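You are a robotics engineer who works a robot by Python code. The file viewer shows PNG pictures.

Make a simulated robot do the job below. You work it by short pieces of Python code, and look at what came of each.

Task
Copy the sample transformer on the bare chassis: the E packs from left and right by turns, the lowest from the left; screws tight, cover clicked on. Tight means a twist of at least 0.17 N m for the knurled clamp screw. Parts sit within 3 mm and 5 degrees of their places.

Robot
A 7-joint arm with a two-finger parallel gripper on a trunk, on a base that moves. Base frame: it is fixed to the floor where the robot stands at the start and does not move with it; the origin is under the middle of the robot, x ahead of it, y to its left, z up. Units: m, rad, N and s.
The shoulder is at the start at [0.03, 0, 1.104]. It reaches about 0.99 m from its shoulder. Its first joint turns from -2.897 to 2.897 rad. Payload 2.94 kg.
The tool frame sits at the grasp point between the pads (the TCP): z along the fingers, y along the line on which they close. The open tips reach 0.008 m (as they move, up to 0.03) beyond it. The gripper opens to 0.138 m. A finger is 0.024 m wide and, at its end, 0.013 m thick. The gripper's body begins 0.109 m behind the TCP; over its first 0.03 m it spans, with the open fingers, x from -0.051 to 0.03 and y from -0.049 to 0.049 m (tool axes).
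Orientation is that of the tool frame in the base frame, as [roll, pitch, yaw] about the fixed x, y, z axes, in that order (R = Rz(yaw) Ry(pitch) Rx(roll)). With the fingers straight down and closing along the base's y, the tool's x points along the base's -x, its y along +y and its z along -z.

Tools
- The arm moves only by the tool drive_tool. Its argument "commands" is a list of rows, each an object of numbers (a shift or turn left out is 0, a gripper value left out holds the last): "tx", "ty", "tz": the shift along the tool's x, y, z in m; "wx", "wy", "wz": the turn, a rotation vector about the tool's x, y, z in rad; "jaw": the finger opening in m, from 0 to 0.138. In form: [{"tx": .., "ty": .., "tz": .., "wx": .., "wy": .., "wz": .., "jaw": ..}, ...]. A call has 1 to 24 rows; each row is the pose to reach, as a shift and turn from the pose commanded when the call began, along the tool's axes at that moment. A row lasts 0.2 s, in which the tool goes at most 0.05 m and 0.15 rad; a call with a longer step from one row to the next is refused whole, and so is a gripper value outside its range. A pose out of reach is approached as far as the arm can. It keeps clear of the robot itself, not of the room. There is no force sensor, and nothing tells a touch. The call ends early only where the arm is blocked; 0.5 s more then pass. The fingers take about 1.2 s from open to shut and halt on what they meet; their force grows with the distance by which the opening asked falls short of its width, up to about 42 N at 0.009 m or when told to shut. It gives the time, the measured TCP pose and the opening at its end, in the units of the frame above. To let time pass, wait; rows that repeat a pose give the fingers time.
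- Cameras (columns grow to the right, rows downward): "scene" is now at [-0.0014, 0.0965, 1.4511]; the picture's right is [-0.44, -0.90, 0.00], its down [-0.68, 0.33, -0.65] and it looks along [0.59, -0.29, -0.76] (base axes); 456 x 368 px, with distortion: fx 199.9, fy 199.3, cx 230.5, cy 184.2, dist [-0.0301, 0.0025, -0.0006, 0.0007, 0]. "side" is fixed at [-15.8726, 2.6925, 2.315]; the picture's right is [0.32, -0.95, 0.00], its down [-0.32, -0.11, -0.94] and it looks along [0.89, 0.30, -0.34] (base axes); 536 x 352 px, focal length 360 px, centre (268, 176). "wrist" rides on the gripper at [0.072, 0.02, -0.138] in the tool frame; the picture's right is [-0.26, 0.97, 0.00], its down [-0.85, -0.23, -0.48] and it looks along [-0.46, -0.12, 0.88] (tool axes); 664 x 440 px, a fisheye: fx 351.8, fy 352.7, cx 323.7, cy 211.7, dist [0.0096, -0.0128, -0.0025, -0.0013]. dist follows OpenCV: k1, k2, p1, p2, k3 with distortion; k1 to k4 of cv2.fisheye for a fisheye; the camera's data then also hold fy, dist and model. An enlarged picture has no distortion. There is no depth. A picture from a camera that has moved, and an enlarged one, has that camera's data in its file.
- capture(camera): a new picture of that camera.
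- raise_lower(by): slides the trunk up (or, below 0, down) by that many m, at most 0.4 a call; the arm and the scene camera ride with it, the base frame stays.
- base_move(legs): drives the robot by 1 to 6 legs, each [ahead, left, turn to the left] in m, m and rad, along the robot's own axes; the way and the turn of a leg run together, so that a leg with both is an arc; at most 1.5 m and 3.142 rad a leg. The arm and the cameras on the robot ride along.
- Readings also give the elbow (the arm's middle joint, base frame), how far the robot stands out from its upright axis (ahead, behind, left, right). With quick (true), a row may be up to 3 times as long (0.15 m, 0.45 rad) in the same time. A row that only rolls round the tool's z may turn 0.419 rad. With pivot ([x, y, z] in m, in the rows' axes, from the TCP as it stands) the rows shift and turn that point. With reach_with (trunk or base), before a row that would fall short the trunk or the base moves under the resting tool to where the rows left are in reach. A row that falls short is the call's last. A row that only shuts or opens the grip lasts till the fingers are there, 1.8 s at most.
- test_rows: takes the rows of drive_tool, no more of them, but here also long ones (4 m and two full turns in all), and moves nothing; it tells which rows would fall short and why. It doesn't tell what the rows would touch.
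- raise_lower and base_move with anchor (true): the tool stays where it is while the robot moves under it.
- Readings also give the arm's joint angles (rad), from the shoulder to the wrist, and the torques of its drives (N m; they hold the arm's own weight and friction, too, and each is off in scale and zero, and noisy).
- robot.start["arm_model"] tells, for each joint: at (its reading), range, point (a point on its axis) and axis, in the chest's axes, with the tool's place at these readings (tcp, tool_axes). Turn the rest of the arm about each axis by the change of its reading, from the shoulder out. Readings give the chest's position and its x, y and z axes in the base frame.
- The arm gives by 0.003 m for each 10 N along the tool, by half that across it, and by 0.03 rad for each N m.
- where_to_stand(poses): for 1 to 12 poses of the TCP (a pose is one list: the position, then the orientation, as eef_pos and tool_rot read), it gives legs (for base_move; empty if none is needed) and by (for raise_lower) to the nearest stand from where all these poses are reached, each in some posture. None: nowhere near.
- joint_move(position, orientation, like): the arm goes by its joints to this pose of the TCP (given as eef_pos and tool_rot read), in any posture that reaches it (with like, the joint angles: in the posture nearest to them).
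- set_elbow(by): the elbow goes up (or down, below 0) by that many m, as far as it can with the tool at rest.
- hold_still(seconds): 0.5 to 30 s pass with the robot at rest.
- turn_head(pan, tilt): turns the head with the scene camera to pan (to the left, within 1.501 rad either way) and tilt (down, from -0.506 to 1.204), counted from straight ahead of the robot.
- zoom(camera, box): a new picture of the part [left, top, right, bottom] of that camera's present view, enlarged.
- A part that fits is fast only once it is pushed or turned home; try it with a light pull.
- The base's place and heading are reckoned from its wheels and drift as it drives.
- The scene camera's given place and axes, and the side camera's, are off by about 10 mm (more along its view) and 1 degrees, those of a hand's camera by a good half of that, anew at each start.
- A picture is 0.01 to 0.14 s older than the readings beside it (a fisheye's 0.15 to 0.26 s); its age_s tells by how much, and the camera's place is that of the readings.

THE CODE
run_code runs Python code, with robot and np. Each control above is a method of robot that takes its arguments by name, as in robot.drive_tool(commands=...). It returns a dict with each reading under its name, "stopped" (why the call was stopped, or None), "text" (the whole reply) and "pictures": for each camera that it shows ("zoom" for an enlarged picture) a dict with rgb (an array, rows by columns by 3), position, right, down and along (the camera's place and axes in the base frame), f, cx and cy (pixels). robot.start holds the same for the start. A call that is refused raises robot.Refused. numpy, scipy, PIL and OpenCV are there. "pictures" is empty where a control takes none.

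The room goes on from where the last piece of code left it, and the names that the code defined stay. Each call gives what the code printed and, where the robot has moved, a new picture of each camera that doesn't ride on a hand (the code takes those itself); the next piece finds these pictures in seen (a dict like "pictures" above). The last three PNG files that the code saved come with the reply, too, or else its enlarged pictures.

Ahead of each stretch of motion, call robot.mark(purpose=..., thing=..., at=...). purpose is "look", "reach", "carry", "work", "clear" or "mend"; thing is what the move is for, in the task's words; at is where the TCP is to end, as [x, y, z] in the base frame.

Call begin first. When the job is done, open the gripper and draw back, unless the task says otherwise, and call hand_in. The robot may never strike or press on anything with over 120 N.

Request:
begin()

```text
The code runs in /workdir/runs/start0.
time: 0.0
eef_pos: [0.0954, -0.4381, 1.105]
tool_rot: [3.141, 0.0, -3.141]
gripper_width: 0.1378
joint angles: [1.365, 0.182, -0.066, 1.702, 0.012, 1.258, -1.433]
joint torques: [-0.65, -11.17, -0.35, -8.6, 0.12, 0.01, 0.0]
elbow: [0.0492, -0.0996, 1.4554]
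trunk travel left (down, up): [-0.325, 0.129]
robot x, y, heading: [0.0023, -0.0022, -0.001]
stands out: [0.283, 0.283, 0.283, 0.53]
chest position: [-0.0007, 0.0005, 1.1054]
chest axes: [[1.0, 0.0, 0.0], [0.0, 1.0, 0.0], [0.0, 0.0, 1.0]]
head pan, tilt: [-0.456, 0.859]
at 0 s; pictures: scene, side
```

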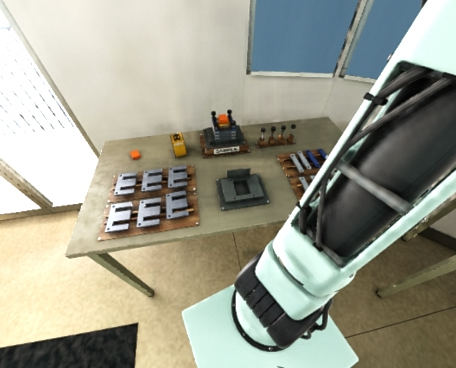

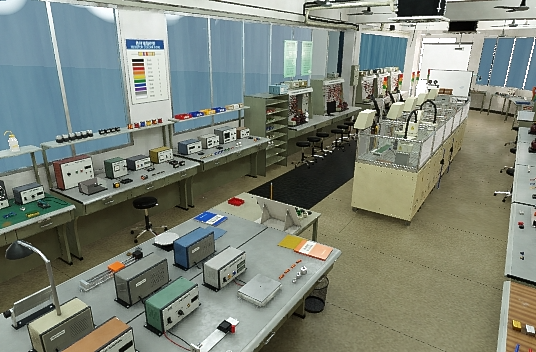

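```python
from PIL import Image
import cv2, json
print(robot.start.keys())
print(robot.start['arm_model'])
for k,v in robot.start['pictures'].items():
    print(k,{a:b for a,b in v.items() if a!='rgb'})
def zoom(cam,box,name=None):
    r=robot.zoom(camera=cam,box=box)
    p=r['pictures']['zoom']
    if name: Image.fromarray(p['rgb']).save(name)
    return p
z1=zoom('scene',[190,100,266,162],'z1.png')
z2=zoom('scene',[205,155,281,217],'z2.png')
z3=zoom('scene',[90,140,210,245],'z3.png')
print({a:b for a,b in z1.items() if a!='rgb'}, z1['rgb'].shape)
```

```text
dict_keys(['stopped', 'text', 'time', 'eef_pos', 'tool_rot', 'gripper_width', 'joint angles', 'joint torques', 'elbow', 'trunk travel left (down, up)', 'robot x, y, heading', 'stands out', 'chest position', 'chest axes', 'head pan, tilt', 'pictures', 'arm_model'])
{'at': [1.36485, 0.18186, -0.06597, 1.7017, 0.01257, 1.25838, -1.43361], 'range': [[-2.86234, 2.86234], [-1.46608, 2.05949], [-2.56563, 2.56563], [0.03491, 2.56563], [-2.86234, 2.86234], [-2.00713, 2.00713], [-3.00197, 3.00197]], 'point': [[0.03, 0.0, -0.14], [0.03, 0.0, 0.0], [0.034, -0.0191, 0.1062], [0.048, -0.0971, 0.3479], [0.0644, -0.213, 0.346], [0.0954, -0.4373, 0.2729], [0.0954, -0.4373, 0.2029]], 'axis': [[0.0, 0.0, -1.0], [0.9789, 0.2045, 0.0], [0.037, -0.177, 0.9835], [0.99, 0.1406, -0.0119], [0.1302, -0.9426, -0.3074], [0.9906, 0.1368, 0.0], [0.0, 0.0, -1.0]], 'slides': [False, False, False, False, False, False, False], 'tcp': [0.0954, -0.4373, 0.0009], 'tool_axes': [[-1.0, 0.0, 0.0], [0.0, 1.0, 0.0], [0.0, 0.0, -1.0]]}
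scene {'position': array([-1.4000e-03,  9.6500e-02,  1.4511e+00]), 'right': array([-0.44 , -0.898,  0.   ]), 'down': array([-0.6802,  0.3333, -0.6529]), 'along': array([ 0.5863, -0.2873, -0.7575]), 'f': 199.9, 'cx': 230.5, 'cy': 184.2, 'fy': 199.3, 'dist': array([-0.0301,  0.0025, -0.0006,  0.0007,  0.    ]), 'model': 'radial', 'age_s': 0.053}
wrist {'position': array([ 0.0229, -0.4203,  1.245 ]), 'right': array([ 2.616e-01,  9.652e-01, -1.000e-04]), 'down': array([ 0.848 , -0.2298,  0.4776]), 'along': array([ 0.461 , -0.125 , -0.8786]), 'f': 351.8, 'cx': 323.7, 'cy': 211.7, 'fy': 352.7, 'dist': array([ 0.0096, -0.0128, -0.0025, -0.0013]), 'model': 'fisheye', 'age_s': 0.219}
side {'position': array([-15.8726,   2.6925,   2.315 ]), 'right': array([ 0.3205, -0.9472,  0.    ]), 'down': array([-0.3236, -0.1095, -0.9398]), 'along': array([ 0.8903,  0.3012, -0.3416]), 'f': 360.1, 'cx': 268.0, 'cy': 176.0, 'age_s': 0.076}
{'position': array([-1.4000e-03,  9.6500e-02,  1.4511e+00]), 'right': array([-0.44 , -0.898,  0.   ]), 'down': array([-0.6802,  0.3333, -0.6529]), 'along': array([ 0.5863, -0.2873, -0.7575]), 'f': 1188.1, 'cx': 243.2, 'cy': 504.9, 'age_s': 0.053} (373, 456, 3)
at 0 s; pictures: z1.png, z2.png, z3.png
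```

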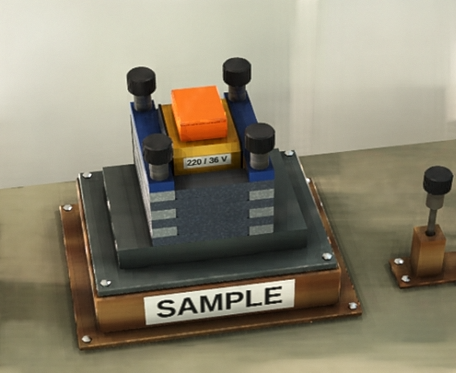

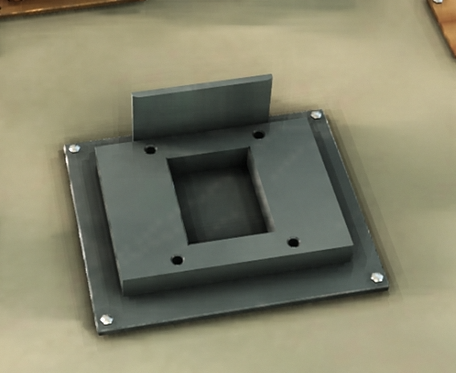

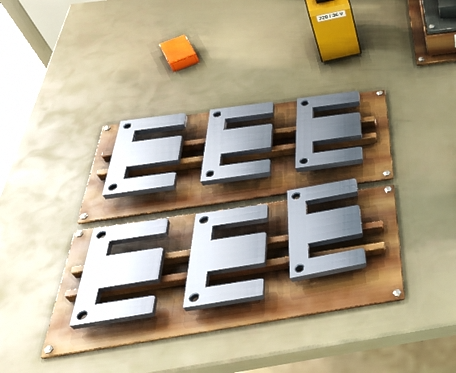

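```python
z1=zoom('scene',[250,110,326,172],'z1.png')
z2=zoom('scene',[265,140,341,202],'z2.png')
z3=zoom('scene',[125,115,201,177],'z3.png')
```

```text
at 0 s; pictures: z1.png, z2.png, z3.png
```

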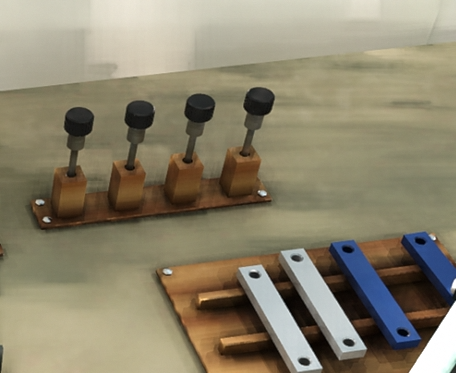

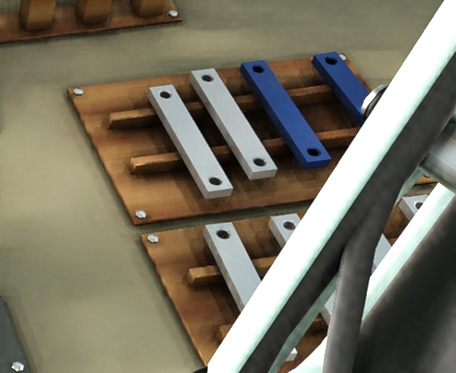

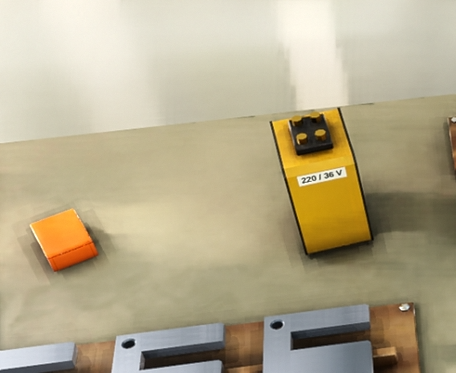

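```python
r=robot.capture(camera='wrist')
Image.fromarray(r['pictures']['wrist']['rgb']).save('w.png')
z2=zoom('scene',[60,90,360,290],'z2.png')
z3=zoom('scene',[205,105,245,145],'z3.png')
print(z3['rgb'].shape)
```

```text
(373, 456, 3)
at 0 s; pictures: w.png, z2.png, z3.png
```

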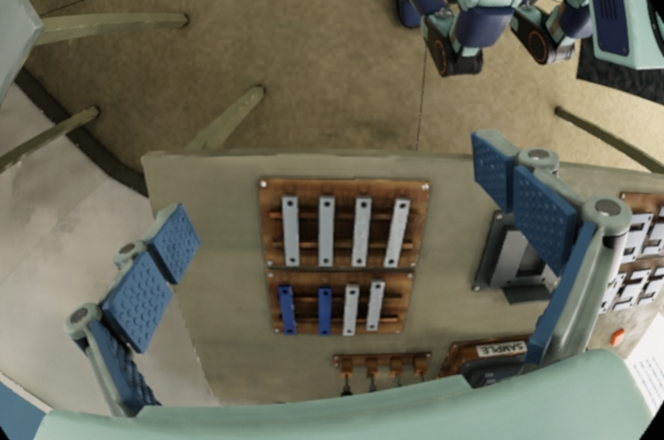

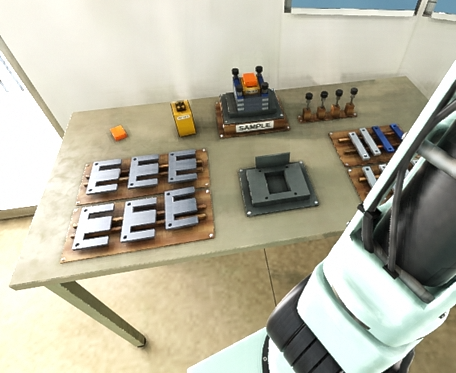

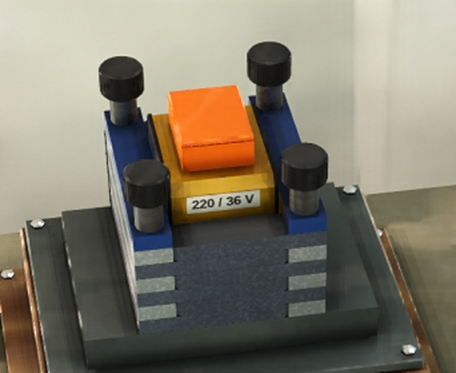

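```python
from scipy.spatial.transform import Rotation as Rot
np.set_printoptions(precision=4,suppress=True,linewidth=150)
def ray(p,u,v):
    m=p.get('model')
    fx=p['f']; fy=p.get('fy',fx)
    if m is None:
        x=(u-p['cx'])/fx; y=(v-p['cy'])/fy
    else:
        K=np.array([[fx,0,p['cx']],[0,fy,p['cy']],[0,0,1.]])
        pt=np.array([[[u,v]]],float)
        if m=='fisheye': x,y=cv2.fisheye.undistortPoints(pt,K,np.array(p['dist'],float))[0,0]
        else: x,y=cv2.undistortPoints(pt,K,np.array(p['dist'],float))[0,0]
    d=x*p['right']+y*p['down']+p['along']
    return np.array(p['position']),d/np.linalg.norm(d)
def proj(p,X):
    X=np.atleast_2d(X)-p['position']
    c=np.stack([X@p['right'],X@p['down'],X@p['along']],1)
    m=p.get('model'); fx=p['f']; fy=p.get('fy',fx)
    K=np.array([[fx,0,p['cx']],[0,fy,p['cy']],[0,0,1.]])
    if m is None: return np.stack([c[:,0]/c[:,2]*fx+p['cx'],c[:,1]/c[:,2]*fy+p['cy']],1)
    if m=='fisheye': return cv2.fisheye.projectPoints(c[None],np.zeros(3),np.zeros(3),K,np.array(p['dist'],float))[0][0]
    return cv2.projectPoints(c,np.zeros(3),np.zeros(3),K,np.array(p['dist'],float))[0][:,0]
def onz(p,u,v,z):
    o,d=ray(p,u,v); return o+d*(z-o[2])/d[2]
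def tri(rays):
    A=np.zeros((3,3));b=np.zeros(3)
    for o,d in rays:
        M=np.eye(3)-np.outer(d,d);A+=M;b+=M@o
    X=np.linalg.solve(A,b)
    return X,[np.linalg.norm(np.cross(X-o,d)) for o,d in rays]
w1=zoom('wrist',[250,165,440,345],'z1.png')
w2=zoom('wrist',[430,200,620,400],'z2.png')
w3=zoom('wrist',[320,335,440,415],'z3.png')
for p in (w1,w2,w3): print({a:b for a,b in p.items() if a!='rgb'}, p['rgb'].shape)
```

```text
{'position': array([ 0.0229, -0.4203,  1.245 ]), 'right': array([ 0.2616,  0.9652, -0.0001]), 'down': array([ 0.848 , -0.2298,  0.4776]), 'along': array([ 0.461 , -0.125 , -0.8786]), 'f': 1136.3, 'cx': 253.7, 'cy': 176.0, 'age_s': 0.219} (664, 664, 3)
{'position': array([ 0.0229, -0.4203,  1.245 ]), 'right': array([ 0.2616,  0.9652, -0.0001]), 'down': array([ 0.848 , -0.2298,  0.4776]), 'along': array([ 0.461 , -0.125 , -0.8786]), 'f': 653.0, 'cx': -203.5, 'cy': 71.3, 'age_s': 0.219} (664, 664, 3)
{'position': array([ 0.0229, -0.4203,  1.245 ]), 'right': array([ 0.2616,  0.9652, -0.0001]), 'down': array([ 0.848 , -0.2298,  0.4776]), 'along': array([ 0.461 , -0.125 , -0.8786]), 'f': 1658.8, 'cx': 19.1, 'cy': -532.6, 'age_s': 0.219} (664, 664, 3)
at 0 s; pictures: z1.png, z2.png, z3.png
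```

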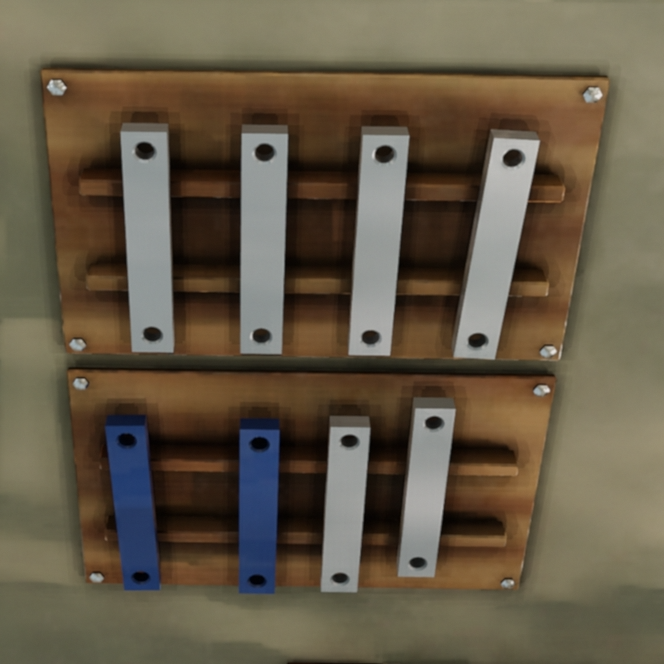

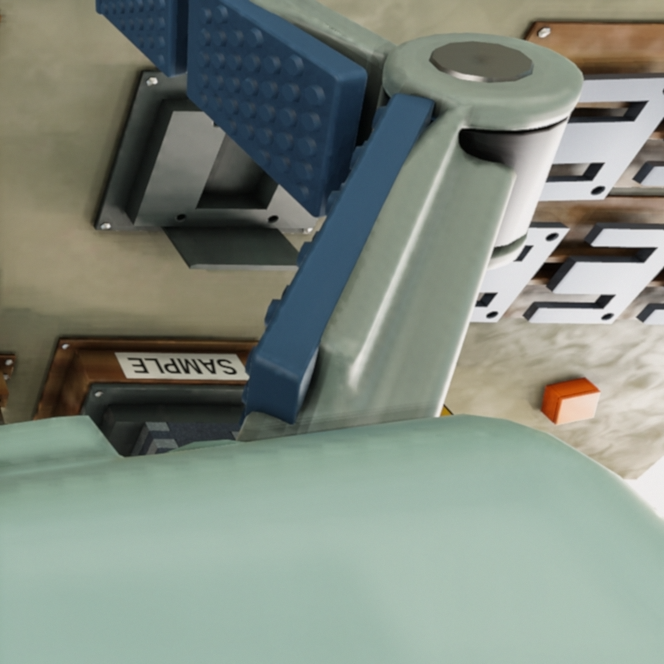

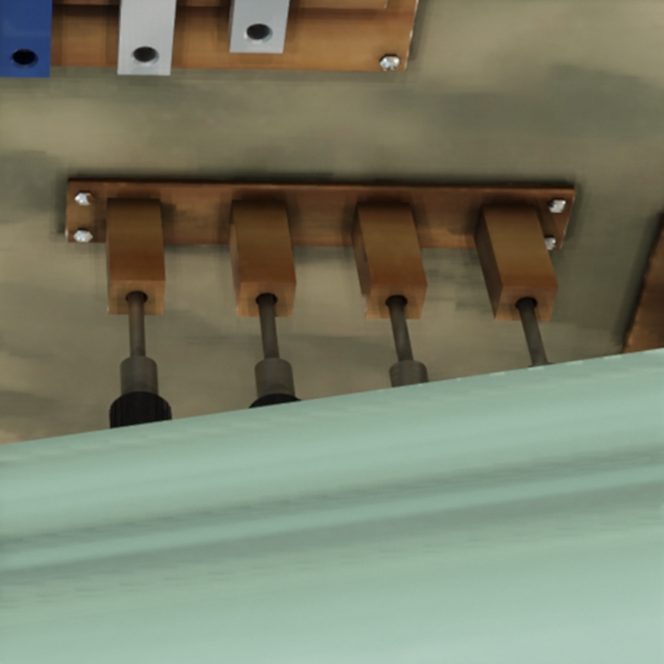

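```python
s1=zoom('scene',[265,140,341,202]); s2=zoom('scene',[205,155,281,217]); s3=zoom('scene',[90,140,210,245]); s4=zoom('scene',[125,115,201,177]); s5=zoom('scene',[250,110,326,172]); s6=zoom('scene',[190,100,266,162])
S0=robot.start['pictures']['scene']; W0=robot.start['pictures']['wrist']
for a,b in [((s1,78,92),(w1,507,583)),((s1,140,214),(w1,541,389)),((s1,152,239),(w1,548,351)),((s1,342,57),(w1,96,577)),
            ((s1,165,95),(w1,417,562)),((s1,215,181),(w1,434,422)),((s1,257,68),(w1,257,580)),((s1,314,152),(w1,259,443)),
            ((s2,316,115),(w2,106,226)),((s2,377,277),(w2,152,81)),((s2,258,134),(w2,182,217)),((s2,150,149),(w2,273,218)),((s2,271,75),(w2,190,267)),
            ((s3,122,214),(w2,0,0))][:-1]:
    print(tri([ray(*a),ray(*b)]))
```

```text
(array([ 0.5368, -0.4182,  0.8194]), [np.float64(0.012579659066958515), np.float64(0.012579659066958408)])
(array([ 0.4053, -0.3809,  0.8226]), [np.float64(0.011600821721345697), np.float64(0.011600821721345769)])
(array([ 0.3825, -0.3744,  0.8228]), [np.float64(0.01085433735834605), np.float64(0.01085433735834611)])
(array([ 0.472 , -0.6301,  0.824 ]), [np.float64(0.014260554680085582), np.float64(0.014260554680085412)])
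(array([ 0.4875, -0.4603,  0.8386]), [np.float64(0.01264817920787471), np.float64(0.012648179207874618)])
(array([ 0.3952, -0.4339,  0.8417]), [np.float64(0.011708072732620802), np.float64(0.011708072732620685)])
(array([ 0.4795, -0.5429,  0.8395]), [np.float64(0.013837800941067695), np.float64(0.013837800941067645)])
(array([ 0.3854, -0.5159,  0.8434]), [np.float64(0.01223786213076809), np.float64(0.01223786213076827)])
(array([ 0.4707, -0.2667,  0.8235]), [np.float64(0.010788287086886447), np.float64(0.010788287086886622)])
(array([ 0.3308, -0.2282,  0.8256]), [np.float64(0.009504495058193788), np.float64(0.009504495058193943)])
(array([ 0.4605, -0.2121,  0.8396]), [np.float64(0.010679683184256617), np.float64(0.010679683184256715)])
(array([ 0.4817, -0.1397,  0.8388]), [np.float64(0.010460373768992611), np.float64(0.01046037376899272)])
(array([ 0.4731, -0.2257,  0.8792]), [np.float64(0.0106758266376999), np.float64(0.01067582663769987)])
at 0 s; pictures: 017_zoom.png, 018_zoom.png, 019_zoom.png
```

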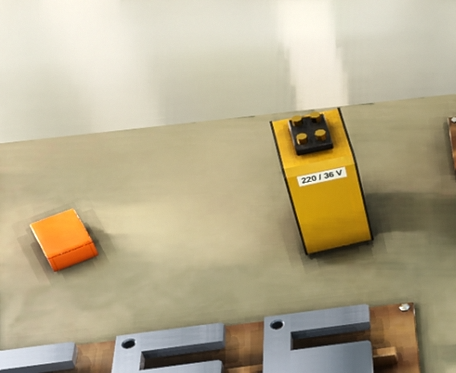

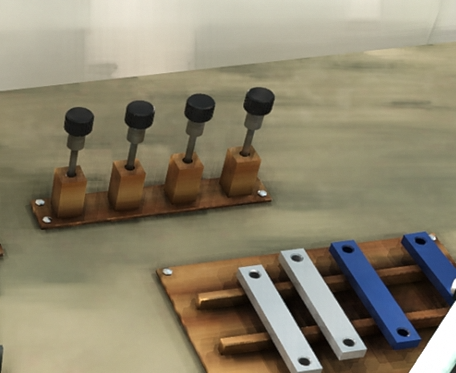

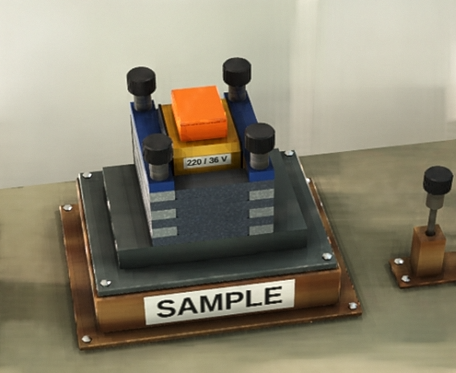

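```python
def Rof(rpy): return Rot.from_euler('xyz',rpy).as_matrix()
st=robot.start
R0=Rof(st['tool_rot']); p0=np.array(st['eef_pos'])
print(st['tool_rot'],st['eef_pos'])
print('cam in tool',R0.T@(W0['position']-p0), R0.T@W0['right'],R0.T@W0['down'],R0.T@W0['along'])
f1=zoom('wrist',[130,190,220,290]); f2=zoom('wrist',[455,120,545,220])
for f,n,s in ((f1,'z1.png',-1),(f2,'z2.png',1)):
    im=f['rgb'].copy()
    P=np.array([[x,s*0.0689,z] for x in(-.012,.012) for z in (0.008,-0.02)])
    for u,v in proj(f,P@R0.T+p0): cv2.circle(im,(int(u),int(v)),3,(255,0,0),-1)
    Image.fromarray(im).save(n)
def topview(ps,z,c,ang,wm,hm,res):
    a=np.array([np.cos(ang),np.sin(ang),0]); l=np.array([-np.sin(ang),np.cos(ang),0])
    W=int(wm/res);H=int(hm/res)
    uu,vv=np.meshgrid(np.arange(W),np.arange(H))
    X=np.array([c[0],c[1],z])+(-(uu.ravel()-W/2)*res)[:,None]*l+(-(vv.ravel()-H/2)*res)[:,None]*a
    out=np.zeros((H,W,3),np.uint8)
    for p in ps:
        q=proj(p,X).astype(np.float32).reshape(H,W,2)
        im=cv2.remap(p['rgb'],q[...,0],q[...,1],cv2.INTER_CUBIC)
        m=(q[...,0]>=0)&(q[...,0]<p['rgb'].shape[1]-1)&(q[...,1]>=0)&(q[...,1]<p['rgb'].shape[0]-1)
        out[m]=im[m]
    return out
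Image.fromarray(topview([S0,s3,s1,s2,s4,s5,s6],0.84,(0.45,-0.1),np.radians(-17),1.3,0.8,0.001)).save('z3.png')
```

```text
[3.141, 0.0, -3.141] [0.0954, -0.4381, 1.105]
cam in tool [ 0.0725  0.0179 -0.14  ] [-0.2622  0.965   0.0007] [-0.8479 -0.23   -0.4777] [-0.4609 -0.1258  0.8785]
at 0 s; pictures: z1.png, z2.png, z3.png
```

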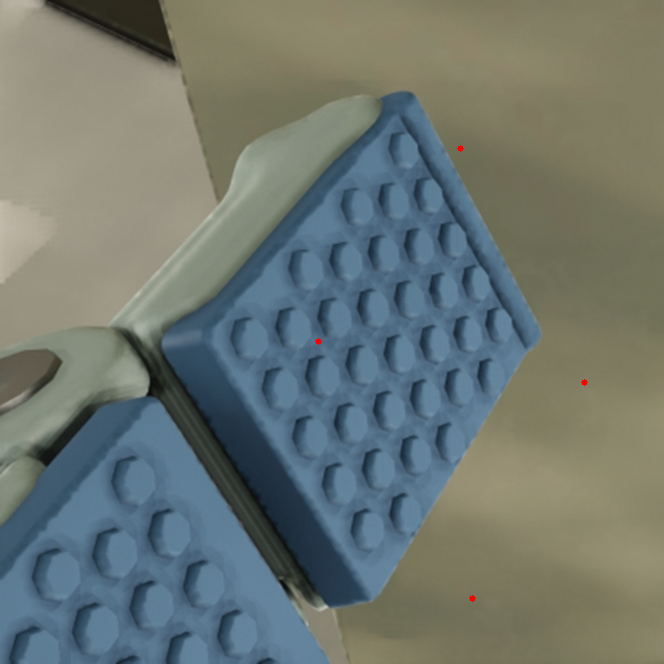

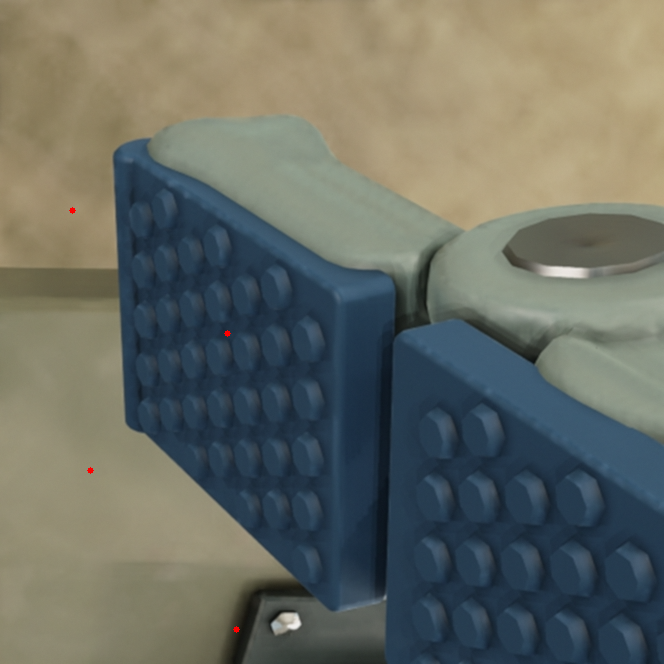

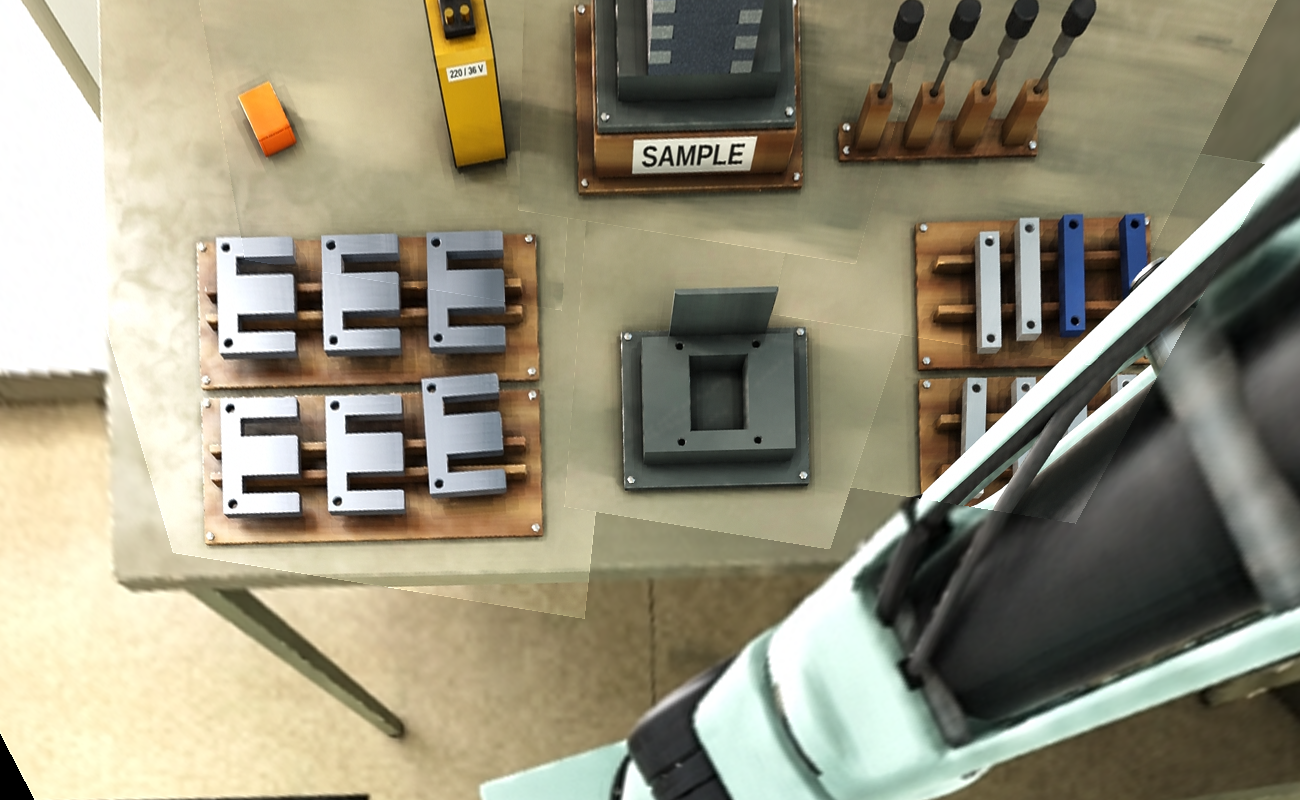

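```python
zoom('wrist',[380,0,664,200],'z1.png')
zoom('scene',[150,230,380,368],'z2.png')
for z in (0.88,0.92,0.95):
    print(z,[onz(S0,u,v,z) for u,v in [(182,312),(235,285),(358,360),(196,367)]])
print('table edge',[onz(S0,u,v,0.815) for u,v in [(66,255),(285,219)]],[onz(W0,u,v,0.815) for u,v in [(142,154),(470,158),(660,172)]])
yaw=np.radians(-17)
def P(x,y,z,yw=0): return [x,y,z,np.pi,0,np.pi+yaw+yw]
for nm,ps in dict(coil=[P(.76,-.02,.9)],cover=[P(.83,.19,.85)],E=[P(.67,.275,.86,np.pi/2)],scr=[P(.59,-.535,.95)],scr1=[P(.63,-.39,.95)],ch=[P(.44,-.17,.87)],
    all=[P(.76,-.02,.9),P(.83,.19,.85),P(.67,.275,.86,np.pi/2),P(.59,-.535,.95),P(.44,-.17,.87)]).items():
    r=robot.where_to_stand(poses=ps); print(nm,r['text'])
```

```text
0.88 [array([0.1202, 0.1696, 0.88  ]), array([0.1187, 0.0245, 0.88  ]), array([-0.1388, -0.1459,  0.88  ]), array([0.0082, 0.1742, 0.88  ])]
0.92 [array([0.1116, 0.1645, 0.92  ]), array([0.1103, 0.0295, 0.92  ]), array([-0.1292, -0.1289,  0.92  ]), array([0.0075, 0.1688, 0.92  ])]
0.95 [array([0.1053, 0.1606, 0.95  ]), array([0.104 , 0.0333, 0.95  ]), array([-0.1219, -0.1162,  0.95  ]), array([0.007 , 0.1647, 0.95  ])]
table edge [array([0.452 , 0.4753, 0.815 ]), array([ 0.2516, -0.2496,  0.815 ])] [array([ 0.093 , -0.7036,  0.815 ]), array([ 0.2204, -0.2667,  0.815 ]), array([0.3339, 0.1647, 0.815 ])]
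coil legs: [[0.15, 0.0, 0.0]]
by: 0.0
cover legs: [[0.225, 0.15, 0.0], [0.0, 0.0, -0.262]]
by: 0.0
E legs: [[0.15, 0.0, 0.0]]
by: 0.0
scr legs: [[0.075, -0.225, 0.0]]
by: 0.0
scr1 legs: [[0.075, -0.225, 0.0]]
by: 0.0
ch legs: []
by: 0.0
all legs: [[0.375, -0.075, 0.0], [0.0, 0.0, 0.262]]
by: -0.3
at 0 s; pictures: scene, side, z1.png, z2.png
```

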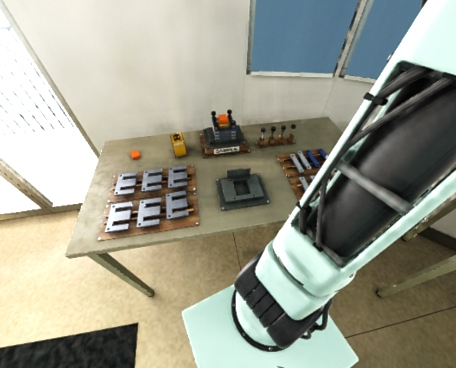

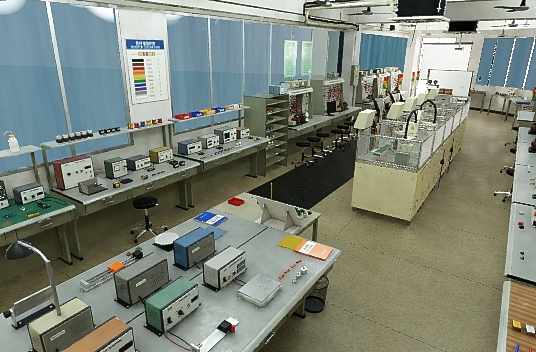

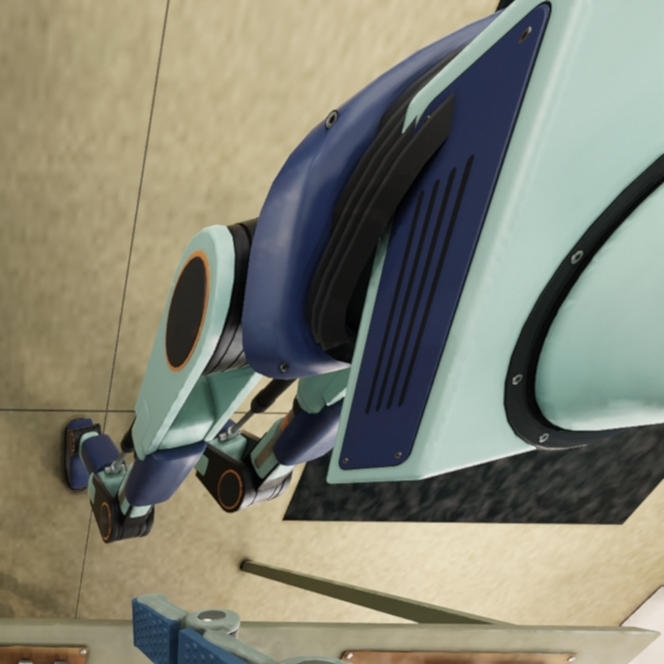

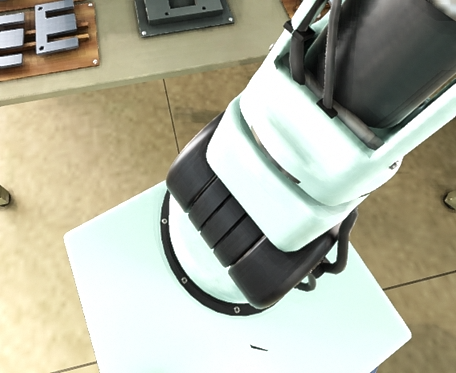

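```python
wz=zoom('wrist',[380,0,664,200])
def ony(p,u,v,y):
    o,d=ray(p,u,v); return o+d*(y-o[1])/d[1]
for y in (-0.14,-0.16,-0.18):
    print(y,[ony(wz,u,v,y) for u,v in [(420,478),(330,483),(255,375),(140,505),(115,540),(78,490)]])
print(robot.test_rows(commands=[{'tx':-0.3,'ty':0.3}])['text'])
```

```text
-0.14 [array([ 0.0835, -0.14  ,  0.9988]), array([ 0.0833, -0.14  ,  0.9358]), array([-0.0157, -0.14  ,  0.8338]), array([ 0.1017, -0.14  ,  0.5545]), array([ 0.1817, -0.14  ,  0.3993]), array([ 0.0604, -0.14  ,  0.0927])]
-0.16 [array([ 0.0792, -0.16  ,  1.0164]), array([ 0.079 , -0.16  ,  0.9579]), array([-0.0129, -0.16  ,  0.8632]), array([ 0.0961, -0.16  ,  0.6038]), array([ 0.1703, -0.16  ,  0.4596]), array([ 0.0577, -0.16  ,  0.1749])]
-0.18 [array([ 0.0749, -0.18  ,  1.0339]), array([ 0.0747, -0.18  ,  0.9799]), array([-0.0102, -0.18  ,  0.8925]), array([ 0.0905, -0.18  ,  0.6531]), array([ 0.159 , -0.18  ,  0.5199]), array([ 0.0551, -0.18  ,  0.2572])]
every row is in reach
at 0 s; pictures: scene, side, 032_zoom.png
```

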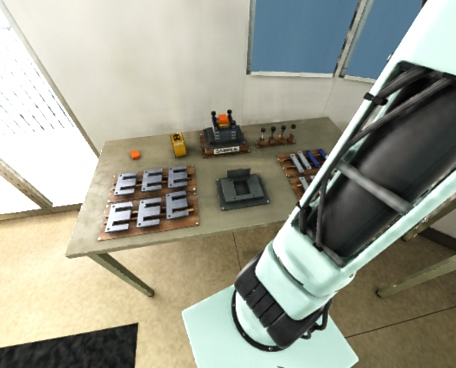

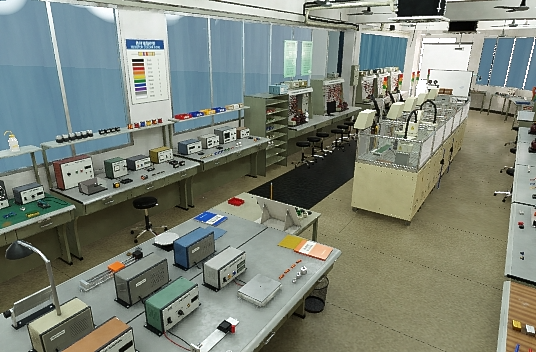

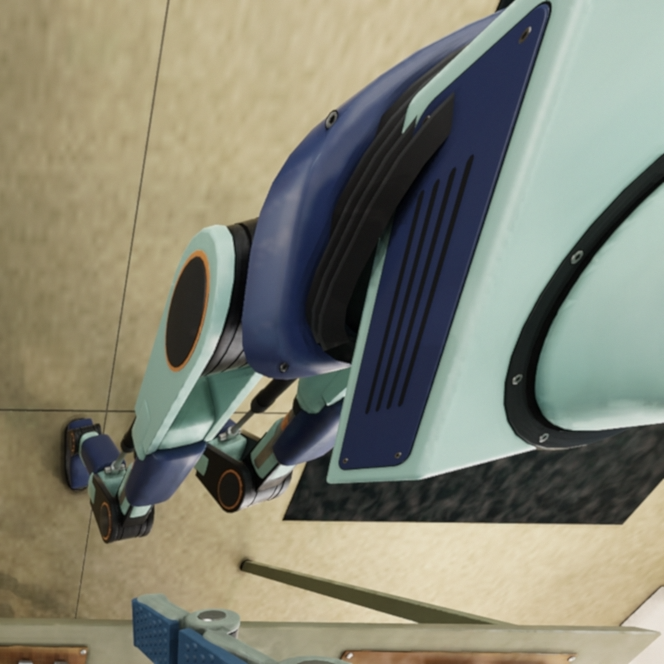

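```python
robot.mark(purpose="reach",thing="coil",at=[0.76,-0.02,0.93])
r=robot.base_move(legs=[[0.081,-0.043,0.0]])
print(r['text'])
print({k:v for k,v in r.items() if k not in('pictures','text')})
c=robot.capture(camera='wrist'); print(c.keys()); Image.fromarray(c['pictures']['wrist']['rgb']).save('w.png')
```

```text
time: 1.3
eef_pos: [0.1778, -0.4816, 1.1053]
tool_rot: [3.141, 0.0, 3.14]
gripper_width: 0.1378
joint angles: [1.365, 0.182, -0.066, 1.702, 0.012, 1.258, -1.433]
joint torques: [-0.19, -11.81, -0.73, -8.66, 0.09, 0.03, -0.05]
elbow: [0.1291, -0.1413, 1.4505]
trunk travel left (down, up): [-0.325, 0.129]
robot x, y, heading: [0.0802, -0.0421, -0.002]
stands out: [0.283, 0.283, 0.283, 0.53]
chest position: [0.0813, -0.0434, 1.1055]
chest axes: [[1.0, -0.0011, -0.0002], [0.0011, 1.0, 0.0001], [0.0002, -0.0001, 1.0]]
head pan, tilt: [-0.456, 0.859]
{'stopped': None, 'time': 1.3, 'eef_pos': [0.1778, -0.4816, 1.1053], 'tool_rot': [3.141, 0.0, 3.14], 'gripper_width': 0.1378, 'joint angles': [1.365, 0.182, -0.066, 1.702, 0.012, 1.258, -1.433], 'joint torques': [-0.19, -11.81, -0.73, -8.66, 0.09, 0.03, -0.05], 'elbow': [0.1291, -0.1413, 1.4505], 'trunk travel left (down, up)': [-0.325, 0.129], 'robot x, y, heading': [0.0802, -0.0421, -0.002], 'stands out': [0.283, 0.283, 0.283, 0.53], 'chest position': [0.0813, -0.0434, 1.1055], 'chest axes': [[1.0, -0.0011, -0.0002], [0.0011, 1.0, 0.0001], [0.0002, -0.0001, 1.0]], 'head pan, tilt': [-0.456, 0.859]}
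dict_keys(['stopped', 'text', 'taken', 'pictures'])
at 1 s; pictures: scene, side, w.png
```

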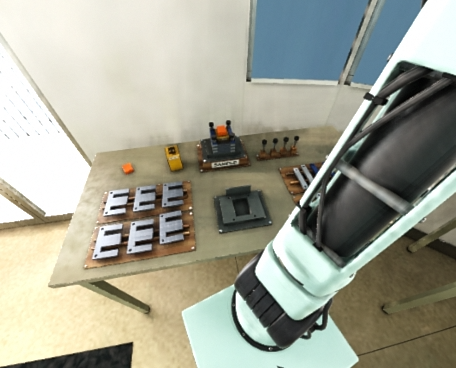

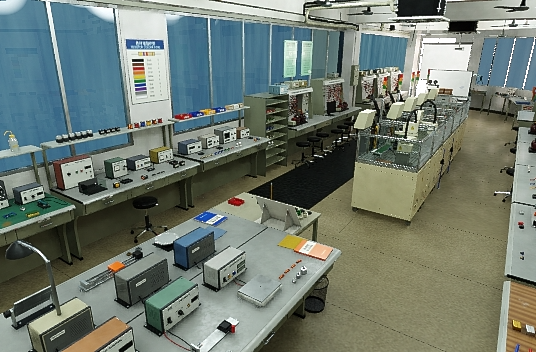

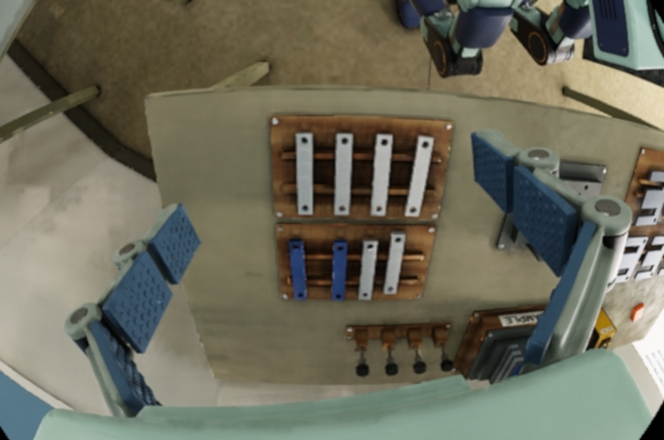

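```python
import time
TH=np.radians(-15.5)
RT=Rot.from_euler('z',TH).as_matrix()   # table->base
def B(x): return np.asarray(x,float)@RT.T
def T(x): return np.asarray(x,float)@RT
Rdown=np.diag([-1.,1,-1])
def Rt(yaw=0,tilt=0):
    # yaw (deg) about z relative to table; tilt (deg) about the tool's y (fingers lean away from the camera side)
    return RT@Rot.from_euler('z',yaw,degrees=True).as_matrix()@Rdown@Rot.from_euler('y',-tilt,degrees=True).as_matrix()
class S: pass
S.p=np.array(r['eef_pos']); S.R=Rdown.copy(); S.jaw=0.138; S.last=r; S.log=[]
VIEWS={}
def grab(name,cam='wrist',boxes=None):
    t=time.time()
    c=robot.capture(camera=cam)['pictures'][cam]
    zs=[]
    if boxes is None:
        if cam=='wrist': boxes=[[x,y,x+130,y+130] for y in (0,100,200,300) for x in (20,120,220,320,420,520)]
        else: boxes=[[x,y,x+76,y+62] for y in (105,155,205) for x in (80,140,200,260)]
    for b in boxes:
        z=robot.zoom(camera=cam,box=b)['pictures']['zoom']; z['box']=b; zs.append(z)
    VIEWS[name]=dict(cam=cam,full=c,zs=zs,p=np.array(S.last['eef_pos']),R=Rof(S.last['tool_rot']),pc=S.p.copy(),Rc=S.R.copy(),w=S.last['gripper_width'],q=S.last['joint angles'])
    print('grab',name,round(time.time()-t,1),'s')
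    return VIEWS[name]
grab('w1'); grab('s1','scene')
Image.fromarray(topview([VIEWS['w1']['full']]+VIEWS['w1']['zs'],0.84,B([0.55,-0.25,0]),TH,0.7,0.5,0.0006)).save('z1.png')
Image.fromarray(topview([VIEWS['s1']['full']]+VIEWS['s1']['zs'],0.84,B([0.6,0.05,0]),TH,1.1,0.7,0.001)).save('z2.png')
```

```text
grab w1 52.4 s
grab s1 11.1 s
at 1 s; pictures: z1.png, z2.png
```

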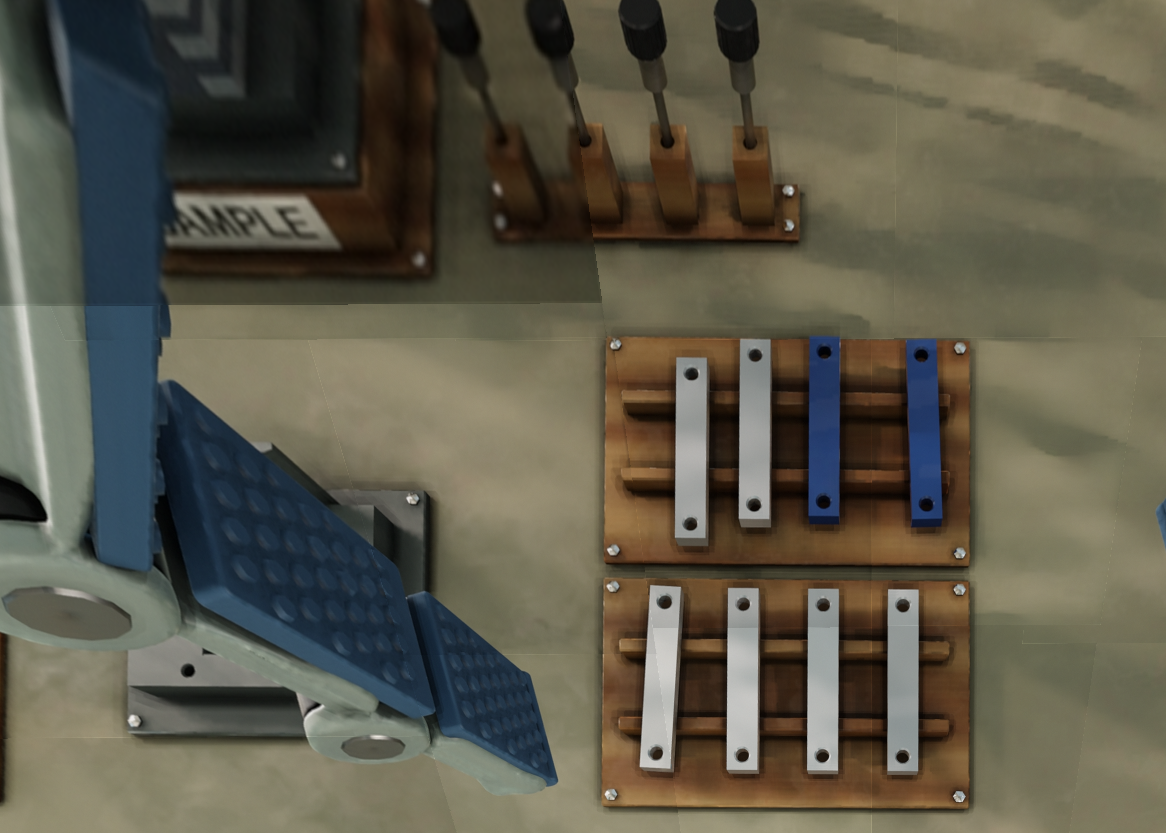

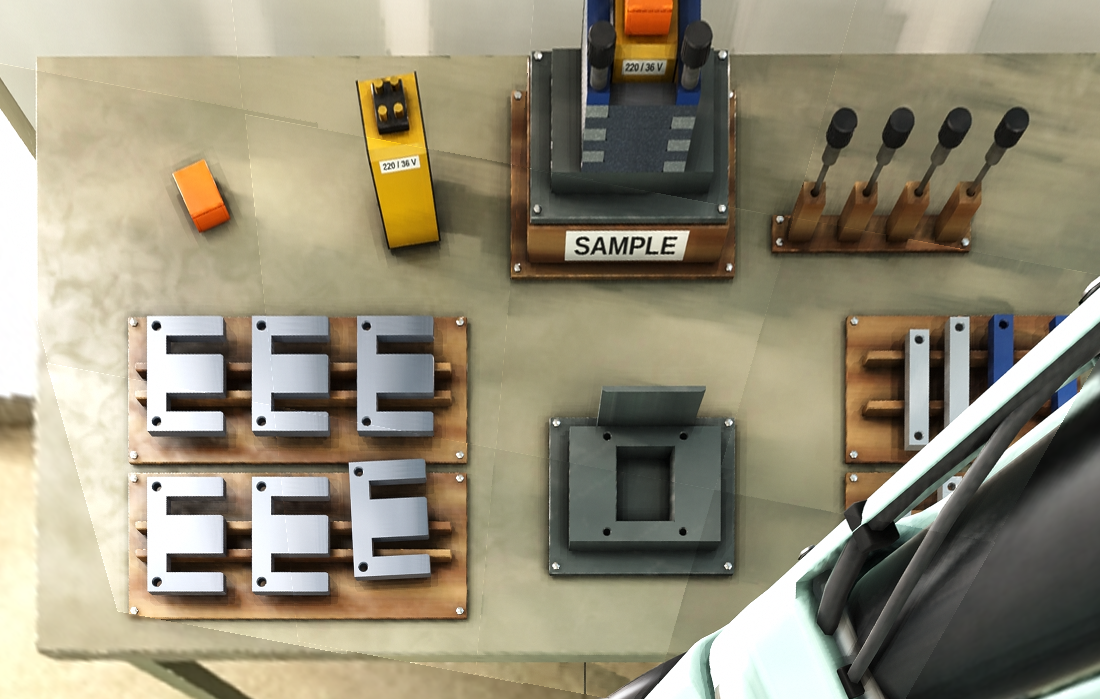

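```python
# state x=[a,l,z,yaw,tilt,roll] in bench axes (m, deg)
def Rx_(x): return Rt(x[3],x[4])@Rot.from_euler('x',x[5],degrees=True).as_matrix()
S.x=np.r_[T(S.p),15.5,0,0]
assert np.allclose(Rx_(S.x),Rdown)
def plan(wps,tau=0.4):
    # wps: list of dict(a,l,z,yaw,tilt,roll,v,jaw,wait)
    xs=[S.x.copy()];ts=[0.];jw=[]
    for w in wps:
        x=xs[-1].copy()
        for i,k in enumerate(['a','l','z','yaw','tilt','roll']):
            if k in w: x[i]=w[k]
            if 'd'+k in w: x[i]+=w['d'+k]
        d=np.linalg.norm(x[:3]-xs[-1][:3]); an=np.radians(np.linalg.norm(x[3:]-xs[-1][3:]))
        dt=max(d/w.get('v',0.23),an/w.get('w',0.72),w.get('t',0),1e-3)
        if 'jaw' in w: jw.append((ts[-1]+w.get('jdelay',0),w['jaw']))
        xs.append(x);ts.append(ts[-1]+dt)
    xs=np.array(xs);ts=np.array(ts)
    n=int(np.ceil((ts[-1]+tau)/0.2-1e-6)); k=(ts[-1]+tau)/(n*0.2)
    out=[]
    for i in range(1,n+1):
        t=i*0.2*k
        tt=np.linspace(t-tau,t,21)
        x=np.array([np.interp(tt,ts,xs[:,j]).mean() for j in range(6)])
        j=S.jaw
        for t0,v in jw:
            if t-0.2*k>=t0-1e-6 or i==n: j=v
        out.append((x,j))
    out[-1]=(xs[-1],out[-1][1])
    return out
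def rows_of(seq):
    R0=Rx_(S.x);p0=B(S.x[:3]);rows=[]
    for x,j in seq:
        t=R0.T@(B(x[:3])-p0); w=Rot.from_matrix(R0.T@Rx_(x)).as_rotvec()
        rows.append(dict(tx=t[0],ty=t[1],tz=t[2],wx=w[0],wy=w[1],wz=w[2],jaw=float(j)))
    return [{k:float(v) for k,v in r.items()} for r in rows]
def report(r):
    p=T(r['eef_pos']); e=Rot.from_matrix(Rof(r['tool_rot'])@Rx_(S.x).T).as_rotvec()@RT
    print('t=%.1f cmd'%r['time'],S.x,'err mm',np.round((p-S.x[:3])*1000,1),'rot mrad',np.round(e*1000,1),'w',r['gripper_width'],'stop',r['stopped'])
    print('   q',r['joint angles'],'tau',r['joint torques'],'chest z',r['chest position'][2])
def run(seq):
    while seq:
        m=len(seq) if len(seq)<=24 else int(np.ceil(len(seq)/np.ceil(len(seq)/24)))
        part,seq=seq[:m],seq[m:]
        r=robot.drive_tool(commands=rows_of(part))
        S.x=part[-1][0].copy();S.jaw=part[-1][1];S.last=r;S.p=B(S.x[:3]);S.R=Rx_(S.x)
        S.log.append((S.x.copy(),{k:v for k,v in r.items() if k!='pictures'}))
        report(r)
        if r['stopped'] or 'short' in r['text']:
            print(r['text']); raise RuntimeError('stopped')
    return r
def go(*wps,tau=0.4,test=False):
    seq=plan(wps,tau)
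    if test:
        k=int(np.ceil(len(seq)/24)); s=seq[::-1][::k][::-1]
        print(len(seq),'rows:',robot.test_rows(commands=rows_of(s))['text']); return
    return run(seq)
def grip(j):
    return run([(S.x.copy(),j)])
def mark(purpose,thing,x): robot.mark(purpose=purpose,thing=thing,at=[float(v) for v in B(x[:3])])
print(S.x)
go(dict(a=0.46,l=-0.06,z=1.02,yaw=0),test=True)
go(dict(a=0.46,l=-0.06,z=1.02,yaw=0),dict(a=0.71,l=0.19,z=1.0),dict(a=0.74,z=0.89),test=True)
mark('reach','coil',[0.74,0.19,0.89])
r=go(dict(a=0.46,l=-0.06,z=1.02,yaw=0))
print(r['text'])
grab('w2')
Image.fromarray(VIEWS['w2']['full']['rgb']).save('w.png')
Image.fromarray(topview([VIEWS['w2']['full']]+VIEWS['w2']['zs'],0.835,B([0.55,-0.05,0]),TH,0.8,0.5,0.0006)).save('z1.png')
```

```text
[ 0.3    -0.4166  1.1053 15.5     0.      0.    ]
11 rows: every row is in reach
21 rows: every row is in reach
t=4.0 cmd [ 0.46 -0.06  1.02  0.    0.    0.  ] err mm [-0.5  0.4 -0.4] rot mrad [-1.6 -2.  -1.1] w 0.1378 stop None
   q [0.801, 0.007, 0.394, 2.173, -0.005, 0.96, -0.131] tau [0.01, -8.1, -0.07, -7.12, 0.18, -0.04, -0.06] chest z 1.1055
time: 4.0
eef_pos: [0.4269, -0.1802, 1.0196]
tool_rot: [-3.14, 0.002, 2.87]
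gripper_width: 0.1378
joint angles: [0.801, 0.007, 0.394, 2.173, -0.005, 0.96, -0.131]
joint torques: [0.01, -8.1, -0.07, -7.12, 0.18, -0.04, -0.06]
elbow: [0.1463, -0.0604, 1.4625]
joints allow a turn about the tool's z of: [3.142, -2.793]
trunk travel left (down, up): [-0.325, 0.129]
robot x, y, heading: [0.0806, -0.0423, -0.002]
stands out: [0.399, 0.283, 0.283, 0.283]
chest position: [0.0816, -0.0436, 1.1055]
chest axes: [[1.0, -0.0012, -0.0001], [0.0012, 1.0, 0.0001], [0.0001, -0.0001, 1.0]]
head pan, tilt: [-0.456, 0.859]
grab w2 49.6 s
at 4 s; pictures: scene, side, w.png, z1.png
```

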